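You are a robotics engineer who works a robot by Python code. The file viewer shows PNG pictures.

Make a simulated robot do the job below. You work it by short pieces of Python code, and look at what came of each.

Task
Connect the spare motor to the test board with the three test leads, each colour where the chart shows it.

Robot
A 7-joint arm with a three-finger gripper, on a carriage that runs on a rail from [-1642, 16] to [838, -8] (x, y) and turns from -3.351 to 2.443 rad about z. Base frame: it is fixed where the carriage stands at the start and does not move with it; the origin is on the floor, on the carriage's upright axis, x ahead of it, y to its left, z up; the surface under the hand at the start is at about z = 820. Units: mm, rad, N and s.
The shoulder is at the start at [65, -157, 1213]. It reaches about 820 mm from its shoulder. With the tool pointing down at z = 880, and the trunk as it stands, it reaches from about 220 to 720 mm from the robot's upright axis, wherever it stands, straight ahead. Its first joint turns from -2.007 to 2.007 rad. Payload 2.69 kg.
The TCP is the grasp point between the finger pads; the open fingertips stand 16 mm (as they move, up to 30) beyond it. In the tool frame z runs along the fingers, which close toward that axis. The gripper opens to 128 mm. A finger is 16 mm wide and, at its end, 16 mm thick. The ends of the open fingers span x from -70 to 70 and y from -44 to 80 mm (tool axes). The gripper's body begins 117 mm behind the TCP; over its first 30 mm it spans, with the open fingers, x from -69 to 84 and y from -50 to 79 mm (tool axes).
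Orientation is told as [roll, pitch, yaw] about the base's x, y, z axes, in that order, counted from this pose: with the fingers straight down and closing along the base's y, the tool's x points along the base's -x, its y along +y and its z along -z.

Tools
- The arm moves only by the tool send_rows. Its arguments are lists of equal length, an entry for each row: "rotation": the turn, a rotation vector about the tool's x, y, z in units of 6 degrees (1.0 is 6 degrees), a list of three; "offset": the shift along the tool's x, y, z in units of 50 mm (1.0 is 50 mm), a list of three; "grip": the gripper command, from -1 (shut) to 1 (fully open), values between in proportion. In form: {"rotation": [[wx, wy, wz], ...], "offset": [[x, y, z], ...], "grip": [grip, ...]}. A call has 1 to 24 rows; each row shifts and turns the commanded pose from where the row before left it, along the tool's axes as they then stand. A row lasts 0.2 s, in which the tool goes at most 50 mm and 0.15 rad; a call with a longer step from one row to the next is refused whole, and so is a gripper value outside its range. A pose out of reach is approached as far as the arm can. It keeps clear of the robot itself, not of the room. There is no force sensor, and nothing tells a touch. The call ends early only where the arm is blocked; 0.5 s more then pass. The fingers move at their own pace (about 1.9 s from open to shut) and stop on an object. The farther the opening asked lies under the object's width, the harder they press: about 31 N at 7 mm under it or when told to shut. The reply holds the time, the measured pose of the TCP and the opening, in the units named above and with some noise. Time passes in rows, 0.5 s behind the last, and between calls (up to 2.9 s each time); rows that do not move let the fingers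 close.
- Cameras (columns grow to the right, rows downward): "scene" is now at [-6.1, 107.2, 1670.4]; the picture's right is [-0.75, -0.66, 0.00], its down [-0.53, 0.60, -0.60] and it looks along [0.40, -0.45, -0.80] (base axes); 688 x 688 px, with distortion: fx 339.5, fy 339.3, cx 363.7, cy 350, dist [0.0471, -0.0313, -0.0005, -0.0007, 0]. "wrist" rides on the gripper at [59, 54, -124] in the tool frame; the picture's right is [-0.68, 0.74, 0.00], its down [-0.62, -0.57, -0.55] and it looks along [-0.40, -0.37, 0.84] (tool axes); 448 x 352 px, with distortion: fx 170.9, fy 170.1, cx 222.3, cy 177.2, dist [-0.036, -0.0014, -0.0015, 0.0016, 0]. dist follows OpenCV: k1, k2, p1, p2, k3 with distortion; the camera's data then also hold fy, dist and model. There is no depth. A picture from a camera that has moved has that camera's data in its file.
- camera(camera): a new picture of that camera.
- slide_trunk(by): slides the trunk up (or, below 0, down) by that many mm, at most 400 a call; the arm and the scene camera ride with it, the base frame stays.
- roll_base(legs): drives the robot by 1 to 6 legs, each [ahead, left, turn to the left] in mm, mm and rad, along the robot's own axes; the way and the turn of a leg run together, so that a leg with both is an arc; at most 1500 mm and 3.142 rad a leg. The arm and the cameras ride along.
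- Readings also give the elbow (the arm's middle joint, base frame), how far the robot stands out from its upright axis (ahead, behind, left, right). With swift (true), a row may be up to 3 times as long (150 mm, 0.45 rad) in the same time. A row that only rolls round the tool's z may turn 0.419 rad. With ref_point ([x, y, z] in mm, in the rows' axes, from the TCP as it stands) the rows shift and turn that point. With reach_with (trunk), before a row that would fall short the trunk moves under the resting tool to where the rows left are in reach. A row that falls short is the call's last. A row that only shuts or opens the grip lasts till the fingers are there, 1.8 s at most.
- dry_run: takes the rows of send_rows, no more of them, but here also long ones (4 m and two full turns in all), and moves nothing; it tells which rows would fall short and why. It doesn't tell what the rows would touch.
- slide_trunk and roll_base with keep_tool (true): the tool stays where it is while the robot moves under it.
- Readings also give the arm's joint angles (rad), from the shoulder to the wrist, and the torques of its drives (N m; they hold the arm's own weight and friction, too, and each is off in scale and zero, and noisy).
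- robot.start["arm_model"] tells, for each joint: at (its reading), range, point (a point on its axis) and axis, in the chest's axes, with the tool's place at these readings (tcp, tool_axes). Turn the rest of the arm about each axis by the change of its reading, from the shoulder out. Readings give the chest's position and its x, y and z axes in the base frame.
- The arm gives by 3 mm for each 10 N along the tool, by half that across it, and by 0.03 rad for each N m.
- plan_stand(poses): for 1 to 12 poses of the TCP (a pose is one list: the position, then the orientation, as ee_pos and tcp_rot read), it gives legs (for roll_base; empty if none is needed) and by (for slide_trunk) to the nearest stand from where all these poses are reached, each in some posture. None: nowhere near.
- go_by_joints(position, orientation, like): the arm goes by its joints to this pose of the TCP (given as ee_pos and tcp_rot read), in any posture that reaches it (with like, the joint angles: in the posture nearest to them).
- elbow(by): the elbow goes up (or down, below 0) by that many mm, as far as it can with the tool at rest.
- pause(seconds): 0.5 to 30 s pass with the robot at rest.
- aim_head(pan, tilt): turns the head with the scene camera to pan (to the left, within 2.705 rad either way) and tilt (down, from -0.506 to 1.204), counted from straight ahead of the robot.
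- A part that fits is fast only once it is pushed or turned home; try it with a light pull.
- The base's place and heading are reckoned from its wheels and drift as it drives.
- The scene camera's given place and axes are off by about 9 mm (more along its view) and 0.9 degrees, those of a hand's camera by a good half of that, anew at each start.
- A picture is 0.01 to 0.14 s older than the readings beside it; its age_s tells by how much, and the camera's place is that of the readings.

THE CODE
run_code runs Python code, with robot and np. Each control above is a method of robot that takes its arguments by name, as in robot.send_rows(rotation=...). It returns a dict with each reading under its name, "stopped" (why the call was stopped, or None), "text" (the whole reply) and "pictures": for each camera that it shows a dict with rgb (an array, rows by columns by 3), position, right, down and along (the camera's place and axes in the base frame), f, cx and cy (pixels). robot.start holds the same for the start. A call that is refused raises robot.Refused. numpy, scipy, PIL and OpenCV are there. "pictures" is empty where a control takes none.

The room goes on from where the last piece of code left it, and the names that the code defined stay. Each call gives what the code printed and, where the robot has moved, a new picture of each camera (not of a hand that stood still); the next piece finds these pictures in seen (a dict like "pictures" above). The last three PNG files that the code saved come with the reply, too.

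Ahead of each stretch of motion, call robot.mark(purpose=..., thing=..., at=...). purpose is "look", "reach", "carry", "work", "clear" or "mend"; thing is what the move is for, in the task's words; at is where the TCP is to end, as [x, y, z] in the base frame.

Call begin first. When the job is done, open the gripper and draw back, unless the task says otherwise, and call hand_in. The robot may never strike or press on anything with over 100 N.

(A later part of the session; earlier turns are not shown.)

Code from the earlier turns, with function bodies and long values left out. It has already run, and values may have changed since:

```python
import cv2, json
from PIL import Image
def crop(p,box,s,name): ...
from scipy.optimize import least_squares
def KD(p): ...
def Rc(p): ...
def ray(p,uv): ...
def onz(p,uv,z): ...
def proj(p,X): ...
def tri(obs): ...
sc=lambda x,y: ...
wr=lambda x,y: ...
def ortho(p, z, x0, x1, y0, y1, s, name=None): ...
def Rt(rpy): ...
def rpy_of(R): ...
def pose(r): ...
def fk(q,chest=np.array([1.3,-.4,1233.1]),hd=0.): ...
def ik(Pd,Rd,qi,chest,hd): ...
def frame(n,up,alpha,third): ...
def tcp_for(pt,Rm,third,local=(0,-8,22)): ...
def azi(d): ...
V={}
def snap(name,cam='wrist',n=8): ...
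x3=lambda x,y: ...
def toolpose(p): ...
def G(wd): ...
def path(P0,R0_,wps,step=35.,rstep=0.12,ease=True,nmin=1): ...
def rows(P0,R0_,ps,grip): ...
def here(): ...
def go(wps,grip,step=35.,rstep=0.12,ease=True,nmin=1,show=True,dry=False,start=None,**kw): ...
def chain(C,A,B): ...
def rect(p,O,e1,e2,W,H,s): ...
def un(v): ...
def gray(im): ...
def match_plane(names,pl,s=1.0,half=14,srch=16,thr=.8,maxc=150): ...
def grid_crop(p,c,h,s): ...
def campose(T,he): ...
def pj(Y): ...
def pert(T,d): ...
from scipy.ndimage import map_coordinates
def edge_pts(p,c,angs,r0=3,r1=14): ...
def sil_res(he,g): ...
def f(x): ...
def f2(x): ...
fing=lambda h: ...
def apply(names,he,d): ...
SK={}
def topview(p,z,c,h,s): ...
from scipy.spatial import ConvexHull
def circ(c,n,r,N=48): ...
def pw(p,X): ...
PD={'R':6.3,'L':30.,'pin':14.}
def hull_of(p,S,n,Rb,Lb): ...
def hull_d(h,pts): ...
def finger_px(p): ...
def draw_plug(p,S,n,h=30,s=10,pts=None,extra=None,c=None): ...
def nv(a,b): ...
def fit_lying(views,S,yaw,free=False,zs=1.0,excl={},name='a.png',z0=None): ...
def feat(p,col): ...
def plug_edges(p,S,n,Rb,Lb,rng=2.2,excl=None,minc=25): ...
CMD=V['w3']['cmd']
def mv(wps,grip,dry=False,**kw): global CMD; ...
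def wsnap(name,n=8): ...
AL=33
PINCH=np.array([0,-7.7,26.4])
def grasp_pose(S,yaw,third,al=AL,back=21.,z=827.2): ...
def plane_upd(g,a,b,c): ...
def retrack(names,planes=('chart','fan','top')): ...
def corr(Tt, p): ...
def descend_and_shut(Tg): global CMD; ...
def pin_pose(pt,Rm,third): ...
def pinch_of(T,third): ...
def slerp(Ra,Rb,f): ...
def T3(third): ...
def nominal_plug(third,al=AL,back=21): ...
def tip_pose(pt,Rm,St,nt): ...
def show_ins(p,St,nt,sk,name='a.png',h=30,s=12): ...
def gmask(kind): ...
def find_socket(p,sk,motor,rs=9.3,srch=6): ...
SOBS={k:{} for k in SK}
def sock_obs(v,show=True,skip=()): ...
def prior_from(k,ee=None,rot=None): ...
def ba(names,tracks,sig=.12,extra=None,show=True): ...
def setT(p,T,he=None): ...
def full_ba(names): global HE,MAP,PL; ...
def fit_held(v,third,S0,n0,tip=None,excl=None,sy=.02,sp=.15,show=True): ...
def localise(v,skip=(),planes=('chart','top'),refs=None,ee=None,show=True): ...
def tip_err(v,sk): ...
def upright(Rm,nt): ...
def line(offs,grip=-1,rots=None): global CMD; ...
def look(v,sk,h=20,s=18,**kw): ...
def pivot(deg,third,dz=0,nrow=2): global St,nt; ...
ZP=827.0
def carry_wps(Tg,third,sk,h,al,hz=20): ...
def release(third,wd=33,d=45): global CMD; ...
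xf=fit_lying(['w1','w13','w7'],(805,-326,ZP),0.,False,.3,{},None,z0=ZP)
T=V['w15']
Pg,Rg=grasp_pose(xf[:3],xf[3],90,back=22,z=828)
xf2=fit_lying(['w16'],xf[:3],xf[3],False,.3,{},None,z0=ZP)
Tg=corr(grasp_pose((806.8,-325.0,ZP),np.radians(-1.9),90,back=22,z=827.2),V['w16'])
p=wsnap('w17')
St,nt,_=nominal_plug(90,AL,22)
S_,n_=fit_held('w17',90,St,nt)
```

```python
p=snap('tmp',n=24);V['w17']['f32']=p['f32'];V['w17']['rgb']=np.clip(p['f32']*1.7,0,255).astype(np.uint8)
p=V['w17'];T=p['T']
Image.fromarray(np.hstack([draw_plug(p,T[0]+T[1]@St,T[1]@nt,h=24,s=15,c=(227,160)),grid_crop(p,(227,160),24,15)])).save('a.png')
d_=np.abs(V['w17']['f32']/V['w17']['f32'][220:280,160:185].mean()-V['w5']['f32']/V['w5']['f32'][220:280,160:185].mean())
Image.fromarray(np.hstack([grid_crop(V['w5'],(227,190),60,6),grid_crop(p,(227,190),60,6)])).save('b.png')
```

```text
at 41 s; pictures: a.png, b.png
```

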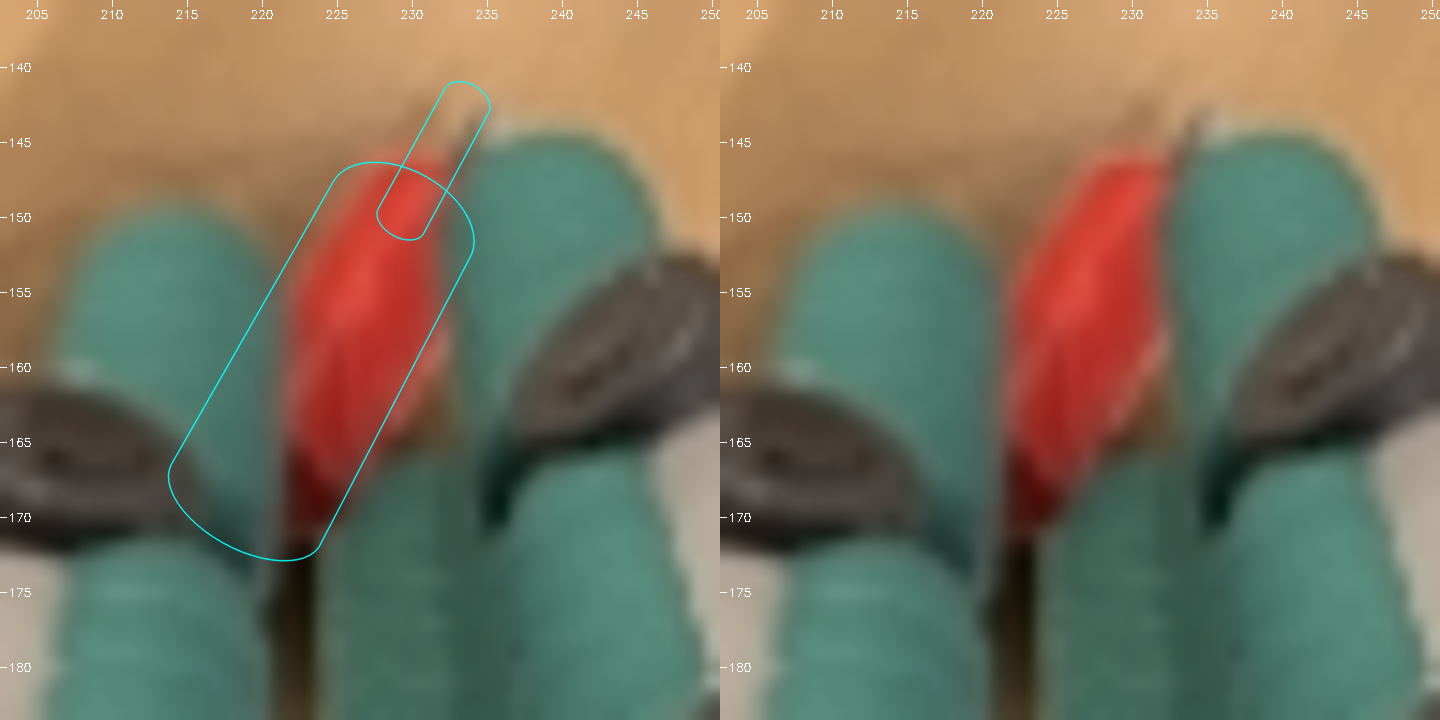

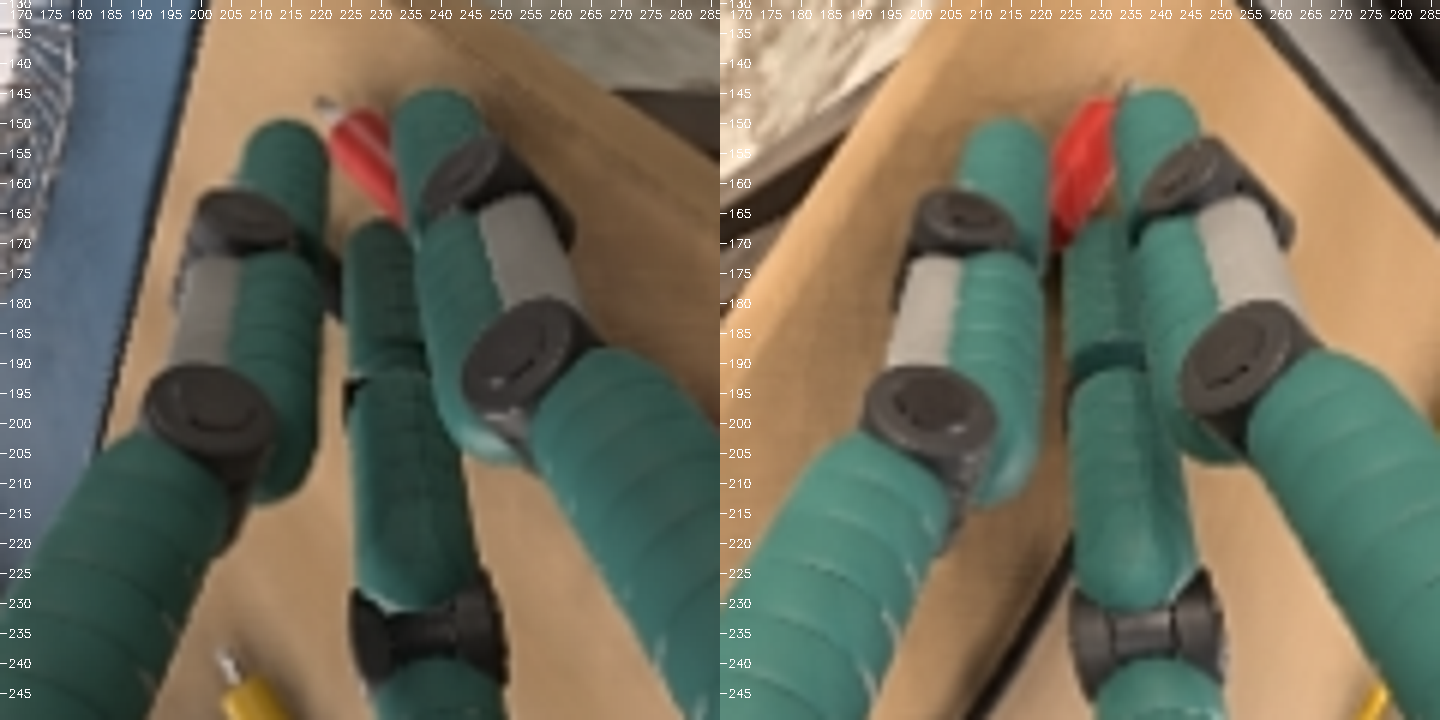

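```python
NEARF=[[(205,148),(217,148),(221,152),(222,158),(221,175),(205,175)],[(236,143),(247,143),(247,175),(235,175),(233,160),(232,150),(233,146)]]
def finger_px(p):
    if p.get('closed'):
        m=np.zeros((352,448),np.uint8)
        for pl in NEARF: cv2.fillPoly(m,[np.array(pl,np.int32)],1)
        return cv2.erode(m,np.ones((3,3),np.uint8))>0
    im=cv2.GaussianBlur(p['f32'],(0,0),.6);return ((im[...,1]-im[...,0])>9)&((im[...,1]-im[...,2])>-3)
V['w17']['closed']=True
S_,n_=fit_held('w17',90,S_,n_,sy=.015);im0=V['w17']['img']
W2=carry_wps(CMD,90,'HIGH',0,AL)
robot.mark(purpose='carry',thing='red test lead plug to the motor HIGH socket',at=W2[-1][0].tolist())
r=mv(W2[:2],-1,step=22,rstep=.1)
p=wsnap('w18',n=5);p['mask']=gmask('c');p['closed']=True
S_,n_=fit_held('w18',90,S_,n_,sy=.015);Image.fromarray(np.hstack([im0,p['img'],grid_crop(p,(229,150),20,12)])).save('a.png')
```

```text
w17 S3 [-0.237  5.961 41.867] yaw,alpha [-0.656 41.895] back 20.6 off [-0.001 -0.119  0.107] tip3 [-0.398 15.309 52.288] n 17 sd [0.365 0.518 1.083 0.015 0.045]
rows 7 stopped None t 42.7 ee [721.2, -378.5, 931.3] w 14.2
 cam-tcp [ 721.315 -377.671  930.262] err [-0.572 -0.452 -1.871] rot err deg [-0.22  -0.067 -0.036]
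 q [0.801, 0.607, 0.752, 2.388, 1.641, 0.52, -1.726] tau [-0.09, -0.07, -9.77, -0.78, 0.04, 0.87, 0.01] chest [391.9, -4.3, 1230.9]
w18 S3 [-0.496  6.212 41.881] yaw,alpha [-1.211 44.494] back 20.8 off [-0.056 -0.661  0.648] tip3 [-0.792 16.022 51.866] n 26 sd [0.422 0.553 1.2   0.018 0.055]
at 44 s; pictures: scene, wrist, a.png
```

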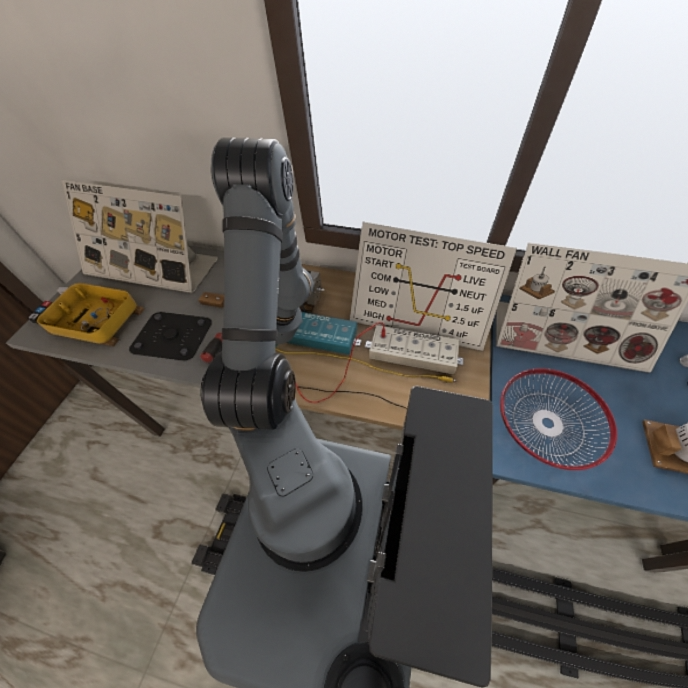

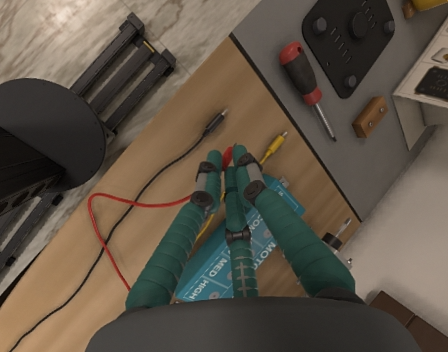

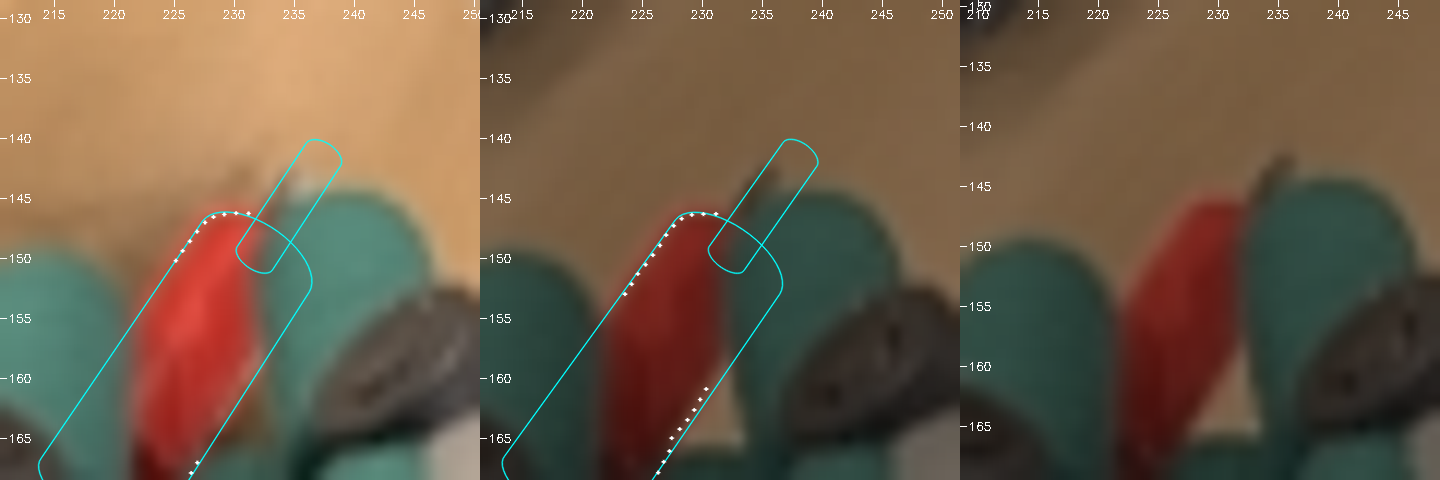

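```python
def fit_held(v,third,S0,n0,tip=None,excl=None,sy=.02,sp=.15,show=True,tl=12.,x3o=None):
    p=V[v];T=p['T'];M=T3(third);S3=M.T@S0;n3=M.T@n0;x=np.r_[S3,0,np.arctan2(n3[1],n3[2]),.2];x0=x.copy()
    x3o=(.3 if third==330 else -.3) if x3o is None else x3o
    def get(x):
        n=np.array([np.sin(x[3]),np.cos(x[3])*np.sin(x[4]),np.cos(x[3])*np.cos(x[4])]);return M@x[:3],M@n,n
    for it in range(5):
        S,n,_=get(x);E=plug_edges(p,T[0]+T[1]@S,T[1]@n,PD['R'],PD['L'],excl=excl,rng=2.6 if it<2 else 2.)
        def f(x):
            S,n,n3=get(x);Sw,nw=T[0]+T[1]@S,T[1]@n;b=(x[:3]-PINCH)@n3;c=x[:3]-b*n3-PINCH
            r=[(hull_d(hull_of(p,Sw,nw,PD['R'],PD['L'])[1],E)+x[5])/.3,[(c[0]-x3o)/.2,x[3]/sy,(x[4]-x0[4])/sp,(x[1]-x0[1])/4,(x[2]-x0[2])/4,(x[5]-.2)/.2]]
            if tip is not None: r.append((pw(p,Sw+tl*nw)[0]-tip)/np.array(.2))
            return np.concatenate(r)
        s=least_squares(f,x,loss='soft_l1',x_scale=[1,1,1,.03,.03,.3]);x=s.x
    S,n,n3=get(x);b=(x[:3]-PINCH)@n3
    print(v,'S3',x[:3].round(2),'yaw,alpha',np.degrees(x[3:5]).round(1),'e',x[5].round(2),'back',round(b,1),'off',(x[:3]-b*n3-PINCH).round(1),'tip3',(x[:3]+PD['pin']*n3).round(2),'n',len(E))
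    if show: p['img']=draw_plug(p,T[0]+T[1]@S,T[1]@n,h=18,s=13,pts=E,c=pw(p,T[0]+T[1]@S)[0])
    return S,n
for v in('w6','w7','w13'): V[v]['closed']=True
Sa,na,_=nominal_plug(330)
fit_held('w13',330,Sa,na);fit_held('w6',330,Sa,na);fit_held('w6',330,Sa,na,tip=(219.8,147.0))
T=V['w10']['T'];print('truth w10',T3(330).T@T[1].T@(SK['LIVE']-T[0]))
fit_held('w18',90,St,nt);im0=V['w18']['img'];S_,n_=fit_held('w18',90,St,nt,tip=(235.4,143.0))
V['w18']['rgb']=np.clip(V['w18']['f32']*1.7,0,255).astype(np.uint8)
Image.fromarray(np.hstack([V['w6']['img'],V['w18']['img'],grid_crop(V['w18'],(232,149),18,13)])).save('a.png')
```

```text
w13 S3 [ 0.1   3.68 49.36] yaw,alpha [-0.4 28.1] e 0.29 back 25.6 off [ 0.3 -0.7  0.4] tip3 [-0.01 10.26 61.71] n 20
w6 S3 [ 0.33  2.58 43.46] yaw,alpha [ 0.1 32.7] e 0.19 back 19.9 off [ 0.3 -0.5  0.3] tip3 [ 0.35 10.14 55.25] n 16
w6 S3 [ 0.21  2.74 43.25] yaw,alpha [-0.3 33.6] e 0.2 back 19.8 off [ 0.3 -0.5  0.3] tip3 [ 0.14 10.48 54.91] n 16
truth w10 [ 0.613  2.803 44.256]
w18 S3 [-0.45  4.41 45.39] yaw,alpha [-0.3 28.6] e 0.75 back 22.5 off [-0.3  1.4 -0.7] tip3 [-0.53 11.11 57.68] n 22
w18 S3 [-1.18  4.91 46.09] yaw,alpha [-2.1 32.1] e 0.57 back 23.4 off [-0.3  0.2 -0.1] tip3 [-1.68 12.34 57.95] n 25
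at 44 s; pictures: a.png
```

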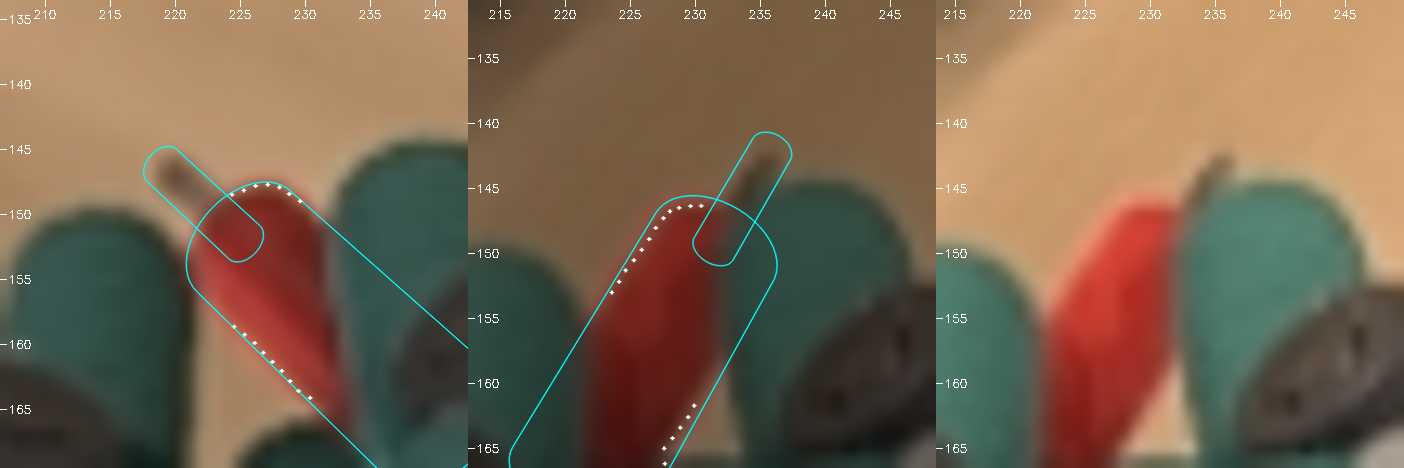

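```python
def setplug(third,S3,yaw,al):
    global St,nt
    y,a=np.radians([yaw,al]);St=T3(third)@np.array(S3,float);nt=T3(third)@np.array([np.sin(y),np.cos(y)*np.sin(a),np.cos(y)*np.cos(a)])
setplug(90,(-.8,4.7,45.6),-1,32.5)
p=V['w18'];T=p['T'];print(pw(p,T[0]+T[1]@(St+12*nt)))
Ri=upright(frame((0,0,-1),azi(0),AL,90),nt)
r=mv([W2[2],tip_pose(SK['HIGH']+[2,2,30],Ri,St,nt),tip_pose(SK['HIGH']+[0,0,6],Ri,St,nt)],-1,step=22,rstep=.11)
def look(v,sk,h=20,s=18,gain=1.,**kw):
    p=wsnap(v,n=5);p['mask']=gmask('c');p['closed']=True;localise(v,**kw);tip_err(v,SK[sk]);p['rgb']=np.clip(p['f32']*gain,0,255).astype(np.uint8);show_ins(p,St,nt,SK[sk],h=h,s=s);return p
p=look('w19','HIGH',gain=1.5);crop(p,(0,0,448,352),3,'b.png')
```

```text
[[234.813 142.911]]
rows 13 stopped None t 48.7 ee [567.5, -541.8, 921.9] w 14.2
 cam-tcp [ 567.481 -539.918  921.691] err [-2.256  0.91  -0.529] rot err deg [-0.143  0.129 -0.229]
 q [1.021, 0.113, 1.138, 1.339, -0.932, 1.21, 0.504] tau [0.31, 0.2, -14.84, -3.39, -0.54, 0.38, -0.01] chest [391.7, -4.4, 1230.9]
w19 sockets 7 pts 51 res [0.03 0.04 0.25 0.2  0.06 0.14 0.53] 0.2 d [-1.67  0.18  0.44 -0.92 -1.89  3.72] vs cmd [-3.48  0.09  0.08]
tip - socket [-3.431 -0.063  6.057] axis [ 0.001 -0.002 -1.   ]
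at 50 s; pictures: scene, wrist, a.png, b.png
```

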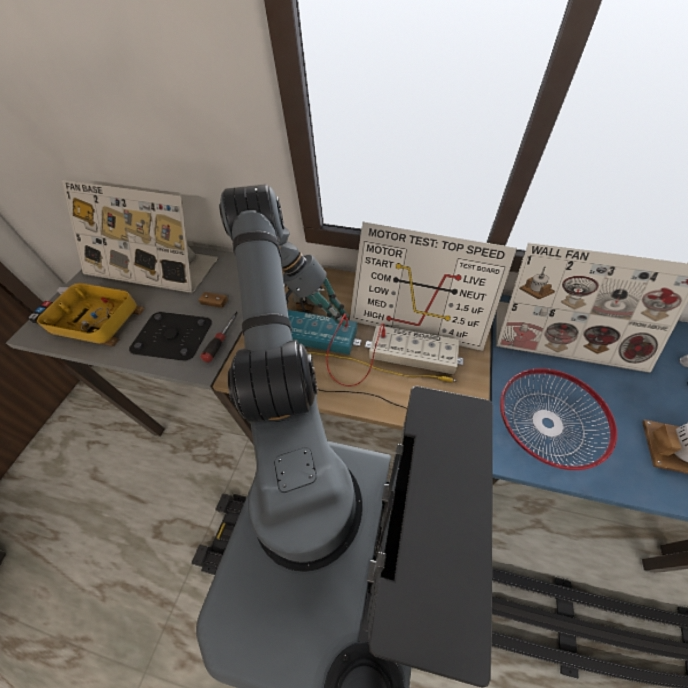

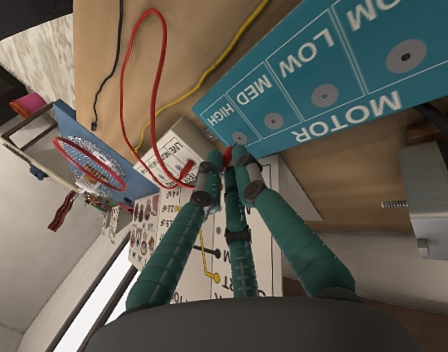

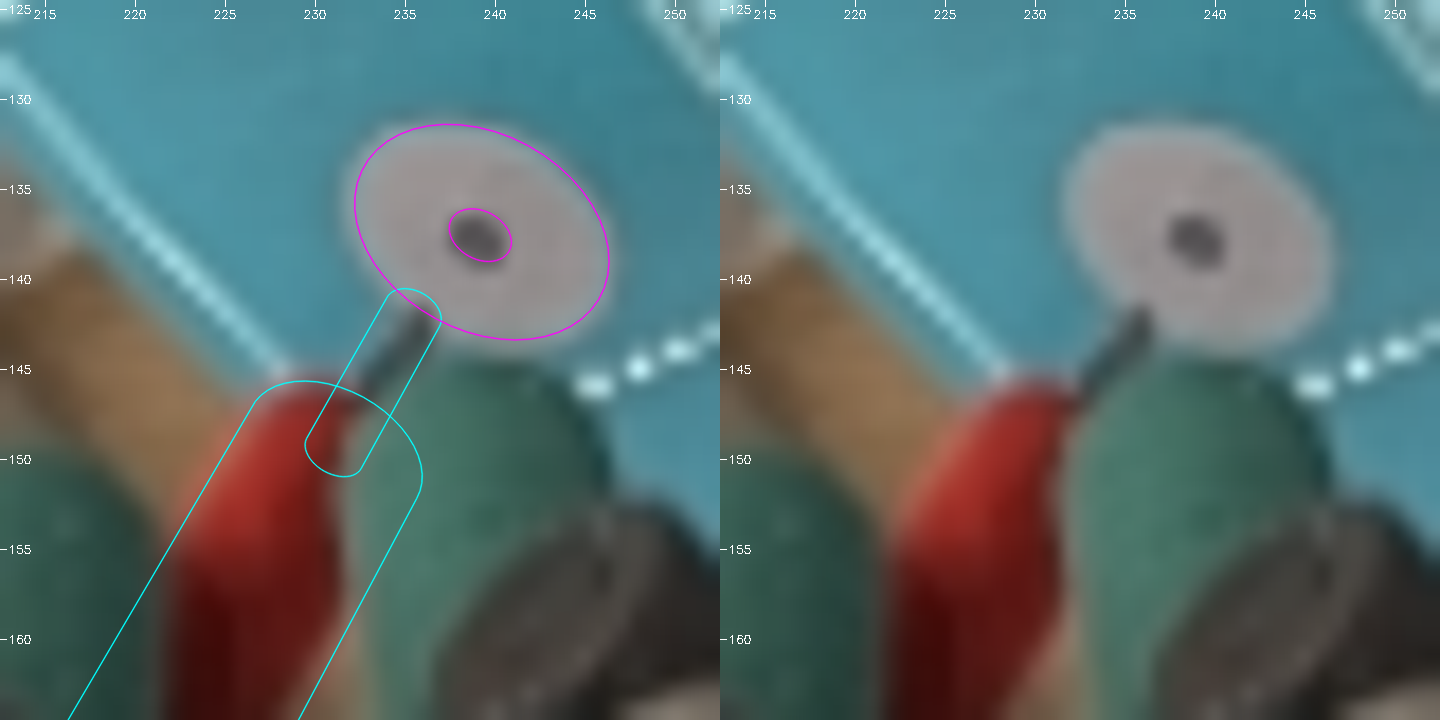

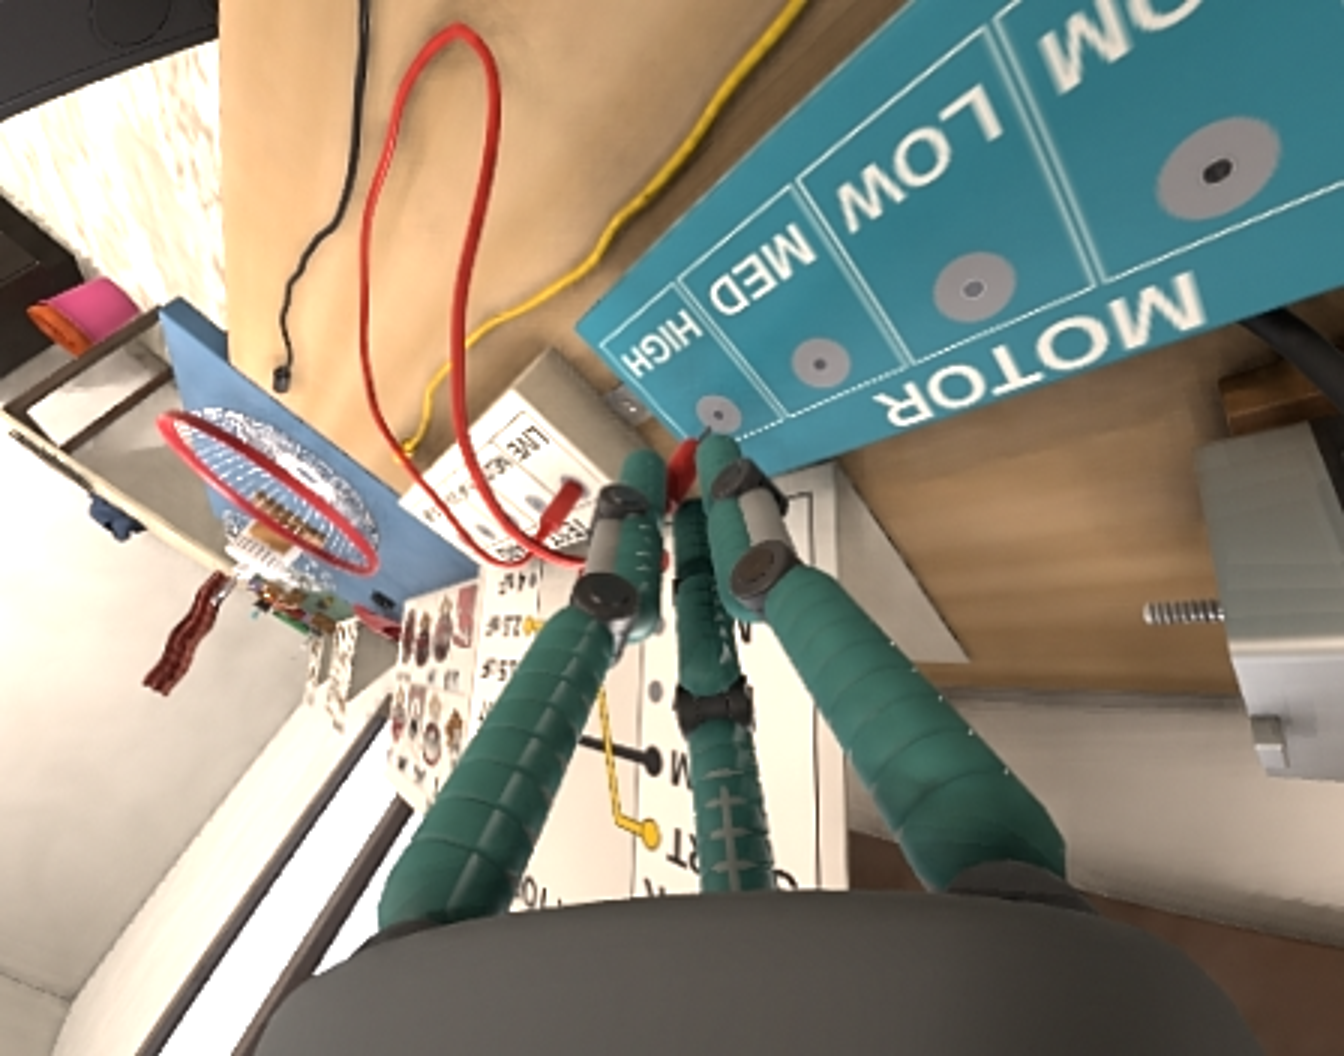

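```python
for k in SK:
    print(k,[v for v in SOBS[k]])
for k in('4','2.5','1.5','NEUT','LIVE'): SOBS[k].pop('w19',None)
SOBS['LIVE'].pop('w14',None);SOBS['MED'].pop('w14',None)
names=['w0','w1','w2','w3','w4','w5','w6','w7','w8','w14','w19'];full_ba(names)
tip_err('w19',SK['HIGH'])
S_,n_=fit_held('w19',90,St,nt,tip=(235.9,142.3),tl=13,sp=.05)
T=V['w19']['T'];print(T[0]+T[1]@(S_+14*n_)-SK['HIGH'])
q_=snap('s2','scene',n=6);crop(q_,(310,285,400,365),10,'b.png')
Image.fromarray(V['w19']['img']).save('a.png')
```

```text
4 ['w0', 'w1', 'w2', 'w3', 'w14']
2.5 ['w0', 'w1', 'w3', 'w6', 'w7', 'w8', 'w9', 'w10', 'w11', 'w12', 'w13', 'w14', 'w19']
1.5 ['w0', 'w1', 'w7', 'w8', 'w9', 'w10', 'w11', 'w12', 'w13', 'w14']
NEUT ['w0', 'w1', 'w6', 'w7', 'w8', 'w9', 'w10', 'w11', 'w12', 'w13', 'w14', 'w19']
LIVE ['w0', 'w1', 'w6', 'w7', 'w8', 'w14', 'w19']
HIGH ['w0', 'w1', 'w2', 'w7', 'w8', 'w9', 'w10', 'w11', 'w12', 'w13', 'w14', 'w19']
MED ['w0', 'w1', 'w7', 'w8', 'w9', 'w10', 'w11', 'w12', 'w13', 'w14', 'w19']
LOW ['w0', 'w1', 'w7', 'w8', 'w9', 'w10', 'w11', 'w12', 'w13', 'w14', 'w19']
COM ['w0', 'w1', 'w11', 'w12', 'w13', 'w14', 'w15', 'w19']
START ['w0', 'w1', 'w7', 'w8', 'w11', 'w12', 'w13', 'w14']
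chart 71 {'w0': 56, 'w1': 45, 'w2': 43, 'w3': 1, 'w4': 1, 'w5': 1, 'w6': 1, 'w7': 20, 'w8': 14, 'w14': 30, 'w19': 14}
fan 135 {'w0': 44, 'w1': 1, 'w2': 95, 'w3': 120, 'w4': 116, 'w5': 122, 'w6': 104, 'w7': 0, 'w8': 0, 'w14': 0, 'w19': 0}
top 63 {'w0': 34, 'w1': 57, 'w2': 4, 'w3': 7, 'w4': 2, 'w5': 0, 'w6': 2, 'w7': 44, 'w8': 44, 'w14': 48, 'w19': 25}
he [  7.654  -2.817 -12.863  -4.872  -3.725   2.466] sd [0.431 0.336 0.494 1.038 0.896 0.968] rms 0.5826596422691304 top z 860.8706928997472 0.5260911002688913 planes [ 0.49  -0.269  0.379  1.172 -0.22   0.198]
  w0 [ 1.419  0.927 -0.323  0.224 -0.267  0.231] vs cmd [ 1.419  0.927 -0.323]
  w1 [ 0.802  0.189  0.195 -0.611  0.534  0.152] vs cmd [0.802 0.189 0.195]
  w2 [ 1.154  0.605 -0.475  0.786  1.135  0.059] vs cmd [0.805 0.508 0.105]
  w3 [-0.257 -0.443 -0.516  0.496 -0.365  0.619] vs cmd [-0.327 -0.451  0.068]
  w4 [ 0.09   0.176 -0.411  0.236 -0.003  0.427] vs cmd [-1.554 -0.805  1.537]
  w5 [-0.118  0.162  1.184 -1.449  1.721 -1.168] vs cmd [-0.333 -0.794  3.179]
  w6 [ 0.312  0.315 -0.333  0.194 -0.667 -0.479] vs cmd [-1.593 -0.403 -0.853]
  w7 [-0.288  0.027 -0.215 -0.127  1.193  1.121] vs cmd [-0.046 -1.396  0.053]
  w8 [-0.42   0.06   1.204  0.555 -0.703  1.275] vs cmd [-0.736 -0.91   0.528]
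  w14 [ 0.153 -0.112  0.136 -0.844 -0.405 -0.611] vs cmd [ 0.153 -0.049 -0.152]
  w19 [-0.418 -0.034  0.199  1.163 -1.042  2.305] vs cmd [-2.23  -0.119 -0.168]
[[ 180.575 -310.014  829.359]
 [ 157.568 -340.816  830.333]
 [ 206.097 -451.807  827.261]
 [ 122.232 -286.492  822.546]
 [ 240.808 -538.334  860.705]
 [ 288.786 -538.806  860.817]
 [ 336.547 -539.213  860.994]
 [ 384.46  -539.735  860.861]
 [ 432.329 -540.161  860.933]
 [ 549.974 -541.272  860.892]
 [ 597.99  -541.853  860.91 ]
 [ 645.881 -542.378  860.971]
 [ 693.867 -542.977  860.883]
 [ 741.18  -542.771  861.072]]
tip - socket [-3.001  0.228  6.19 ] axis [ 0. -0. -1.]
w19 S3 [-1.62  4.95 47.04] yaw,alpha [-3.1 33.2] e 0.5 back 24.2 off [-0.3 -0.6  0.4] tip3 [-2.38 12.61 58.73] n 19
[-3.379 -1.083  4.841]
at 52 s; pictures: b.png, a.png
```

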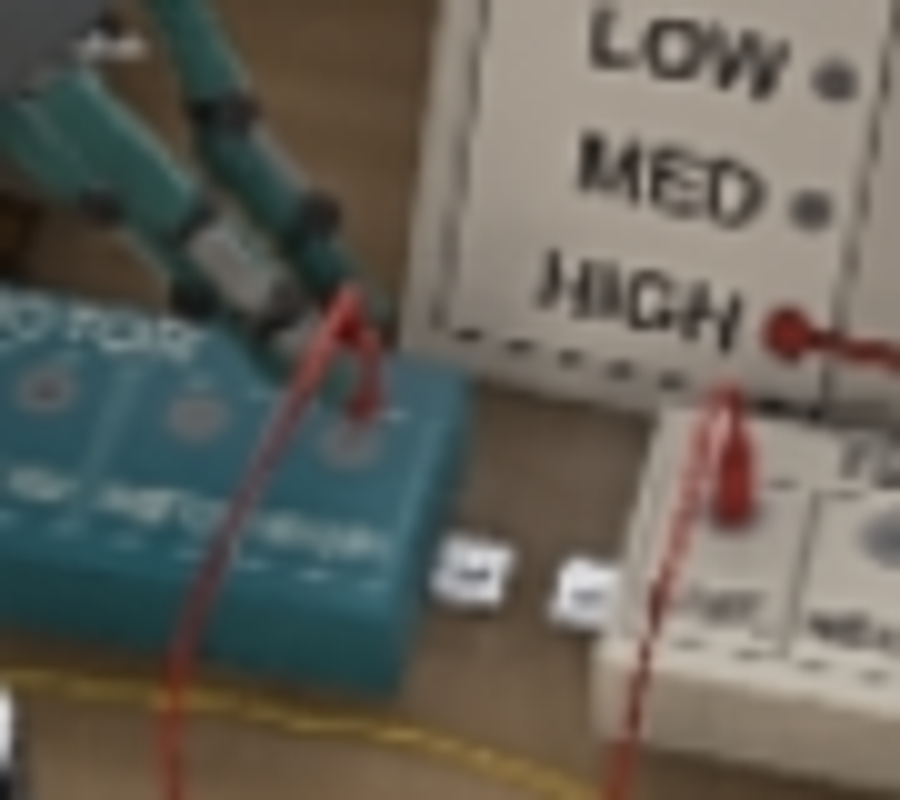

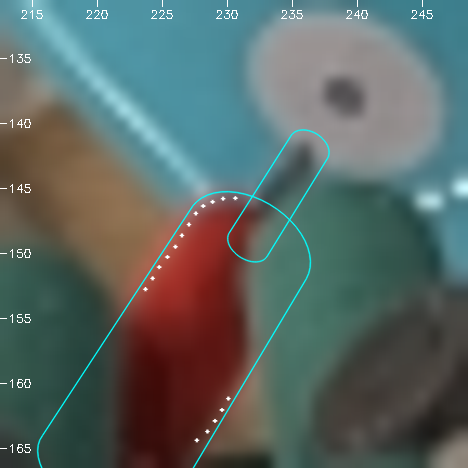

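```python
setplug(90,(-1.3,4.9,46.4),-2.3,33.2);tip_err('w19',SK['HIGH'])
REFS={'chart':['w1','w14'],'top':['w1','w14','w19'],'fan':['w3']}
def tip_off(v,sk):
    T=V[v]['T'];return T[0]+T[1]@(St+PD['pin']*nt)-SK[sk]
e=tip_off('w19','HIGH')
r=line([(-e[0]*.7,-e[1]*.7,-1),(-e[0],-e[1],2.2-e[2])])
p=look('w20','HIGH',gain=1.5,skip=('LIVE','NEUT','1.5','2.5','4'))
q_=snap('s3','scene',n=6)
def scene_check(q_,v,sk,refs,name='b.png'):
    # local image offset of the scene camera from neighbouring sockets
    q_['mask']=np.ones((688,688),np.uint8);T=V[v]['T'];S=T[0]+T[1]@St;n=T[1]@nt
    im=q_['f32'];F=cv2.GaussianBlur(im[...,0]-.5*im[...,1],(0,0),1.0);offs=[]
    for k in refs:
        u=proj(q_,SK[k]);best=None
        gx,gy=np.meshgrid(np.arange(-8,8,.1),np.arange(-8,8,.1));an=np.linspace(0,6.28,12,endpoint=False)
        ring=lambda r_:proj(q_,SK[k]+r_*np.c_[np.cos(an),np.sin(an),0*an])
        sc_=sum(map_coordinates(F,[gy+a[1],gx+a[0]],order=1) for a in ring(6))-sum(map_coordinates(F,[gy+a[1],gx+a[0]],order=1) for a in ring(13))
        i=np.unravel_index(sc_.argmax(),sc_.shape);offs.append((gx[i],gy[i]))
    print('scene offsets',np.round(offs,2));o=np.array(offs[0])
    c=proj(q_,SK[sk])+o;img=grid_crop(dict(rgb=np.clip(im*1.5,0,255).astype(np.uint8)),c,16,24);im2=img.copy();o0=np.array([int(c[0])-16,int(c[1])-16])
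    for A in(np.vstack([circ(S,n,6),circ(S-30*n,n,6)]),circ(SK[sk],np.array([0,0,1.]),9.4)):
        u=proj(q_,A)+o;cv2.polylines(img,[(((u[ConvexHull(u).vertices]-o0+.5)*24)*16).astype(np.int32)],True,(0,255,255),1,cv2.LINE_AA,4)
    Image.fromarray(np.hstack([img,im2])).save(name)
scene_check(q_,'w20','HIGH',['MED','LOW'])
```

```text
tip - socket [-3.091 -0.576  5.404] axis [ 0.012 -0.023 -1.   ]
stopped None t 55.1 ee-cmd [-2.129 -1.548  0.283] cam-cmd [-3.494  0.797  0.348] w 14.2 tau [0.0, -0.26, -14.47, -4.07, -0.51, 0.37, 0.06]
w20 sockets 4 pts 81 res [0.2  0.05 0.08 0.01] 0.16 d [ 0.13  0.22  0.08 -0.96 -1.06  2.05] vs cmd [-1.98 -0.07  0.34]
tip - socket [0.249 0.008 2.706] axis [ 0.012 -0.024 -1.   ]
scene offsets [[ 0.6 -0. ]
 [ 0.7 -0. ]]
at 59 s; pictures: scene, wrist, a.png, b.png
```

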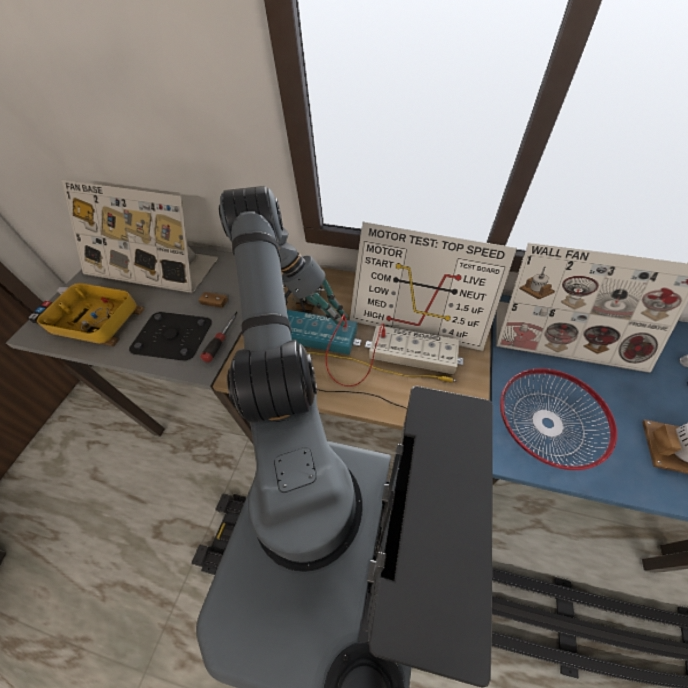

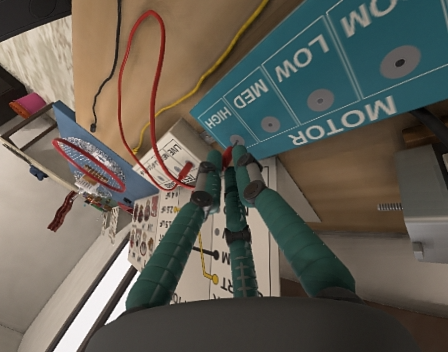

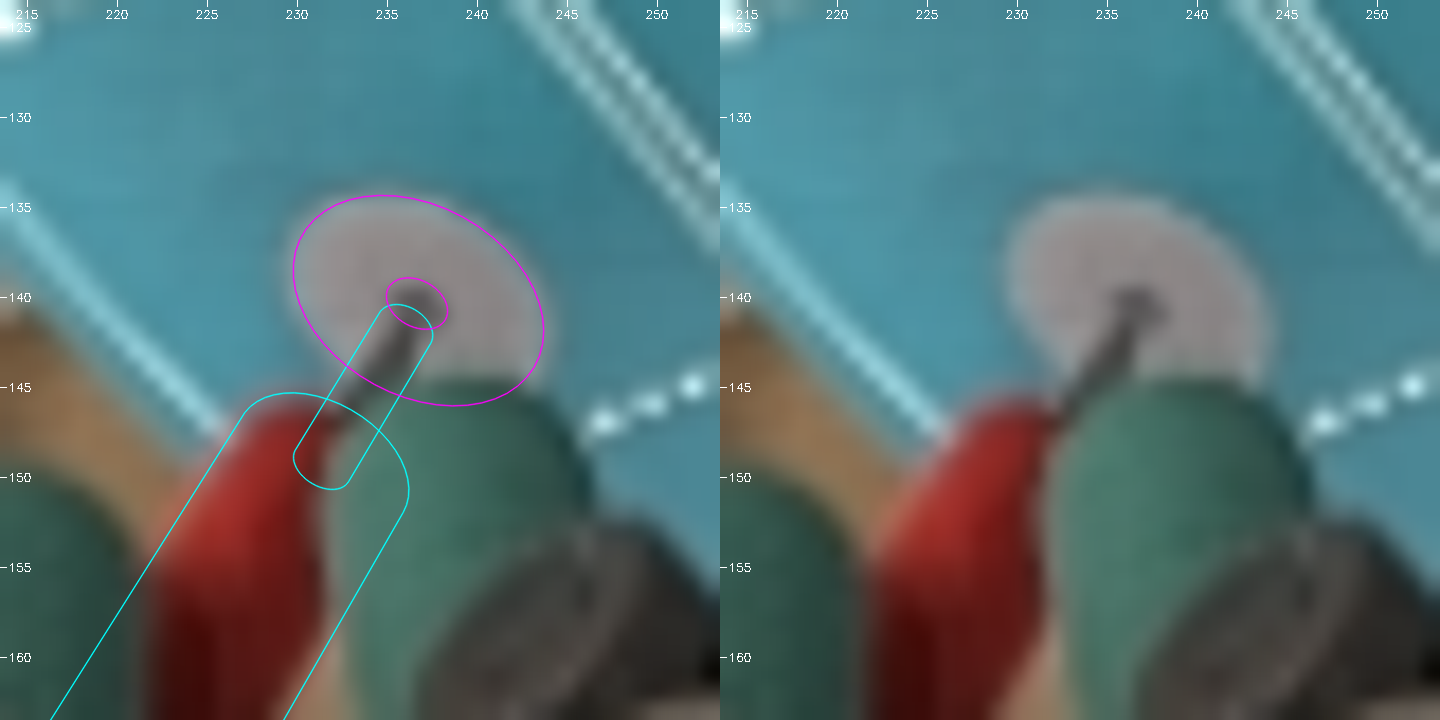

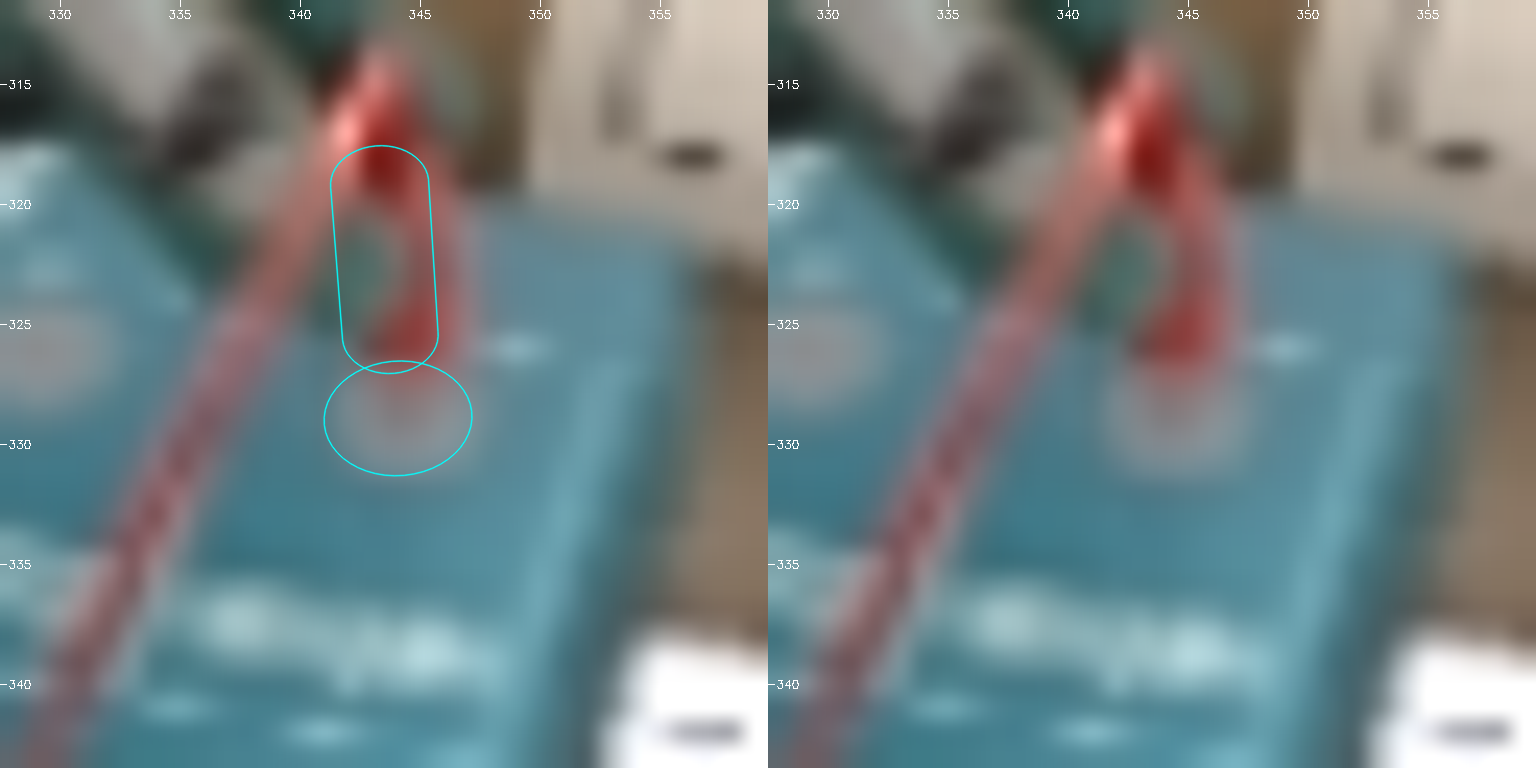

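```python
robot.mark(purpose='work',thing='press the red plug into the motor HIGH socket',at=(CMD[0]+[0,0,-19]).tolist())
r=line([(0,0,-2.3),(0,0,-4.6),(0,0,-7)])
SKIP=('LIVE','NEUT','1.5','2.5','4')
p=look('w21','HIGH',gain=1.5,skip=SKIP)
```

```text
stopped None t 59.8 ee-cmd [-1.229 -1.348  0.983] cam-cmd [-1.582 -0.255  0.87 ] w 14.2 tau [0.56, 0.02, -14.44, -4.21, -0.85, -0.41, 0.09]
w21 sockets 4 pts 78 res [0.06 0.1  0.12 0.05] 0.14 d [ 0.13  0.5   0.51  0.18 -0.2   0.91] vs cmd [-0.96 -0.11  1.22]
tip - socket [ 1.201  0.209 -3.39 ] axis [ 0.011 -0.02  -1.   ]
at 61 s; pictures: scene, wrist, a.png
```

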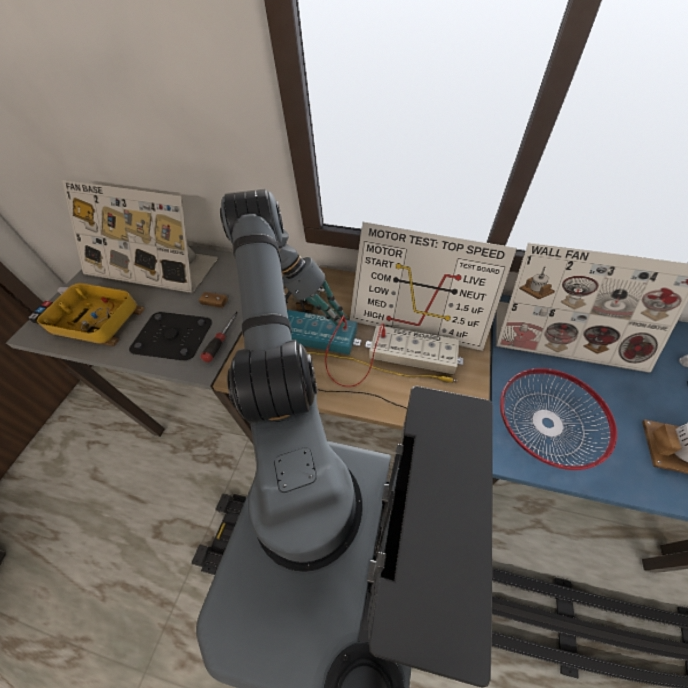

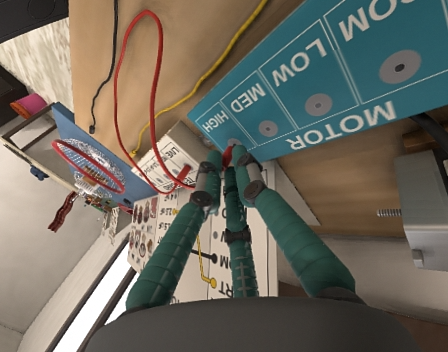

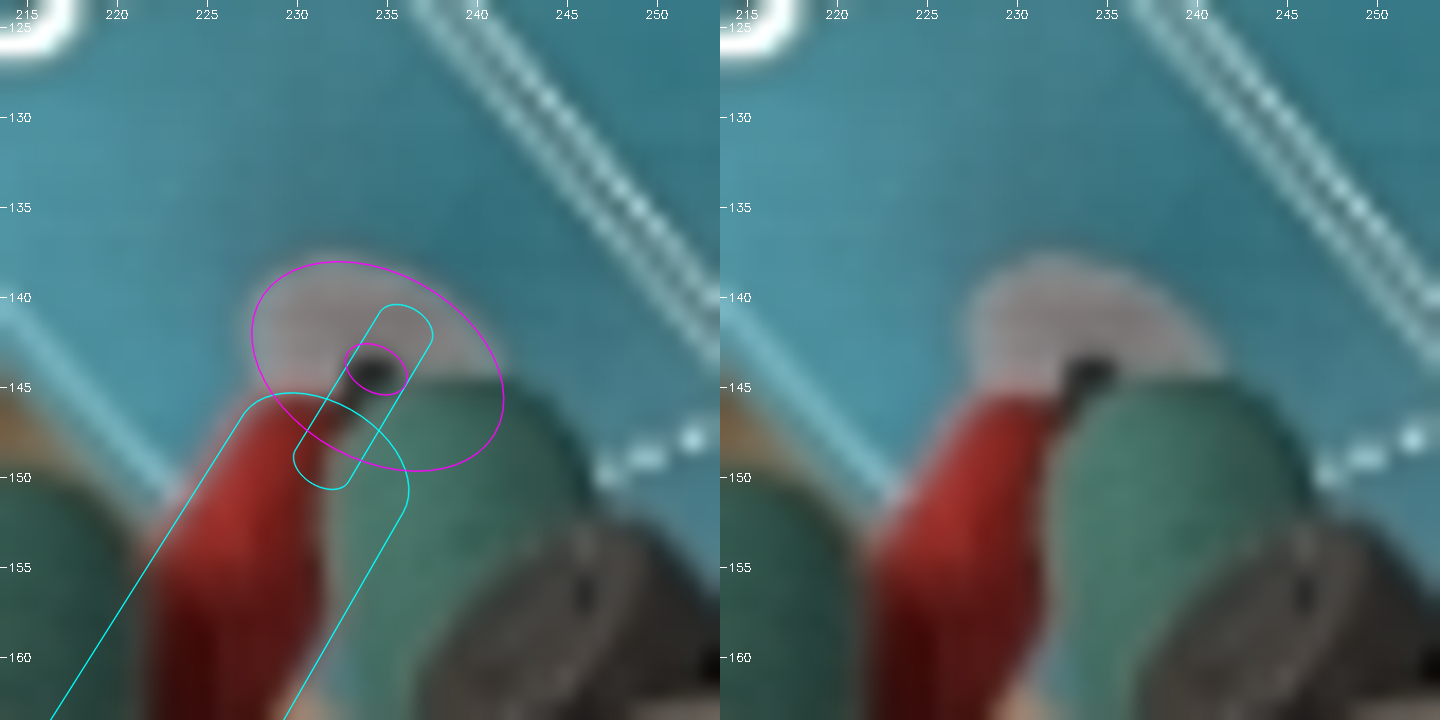

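```python
r=line([(.7,0,-3.5),(1.2,0,-7),(1.2,0,-10.5),(1.2,0,-13),(1.2,0,-15)])
p=look('w22','HIGH',gain=1.5,skip=SKIP)
```

```text
stopped None t 63.9 ee-cmd [-0.129 -0.248  5.483] cam-cmd [-1.167  0.574  6.173] w 14.9 tau [-0.64, -0.89, -10.16, -3.48, 0.6, -1.11, 0.08]
w22 sockets 3 pts 82 res [0.12 0.15 0.04] 0.16 d [-0.68 -0.78  1.89 -1.35  3.09  1.47] vs cmd [-1.15 -0.7   6.35]
tip - socket [  1.57   -0.675 -13.007] axis [-0.001 -0.025 -1.   ]
at 65 s; pictures: scene, wrist, a.png
```

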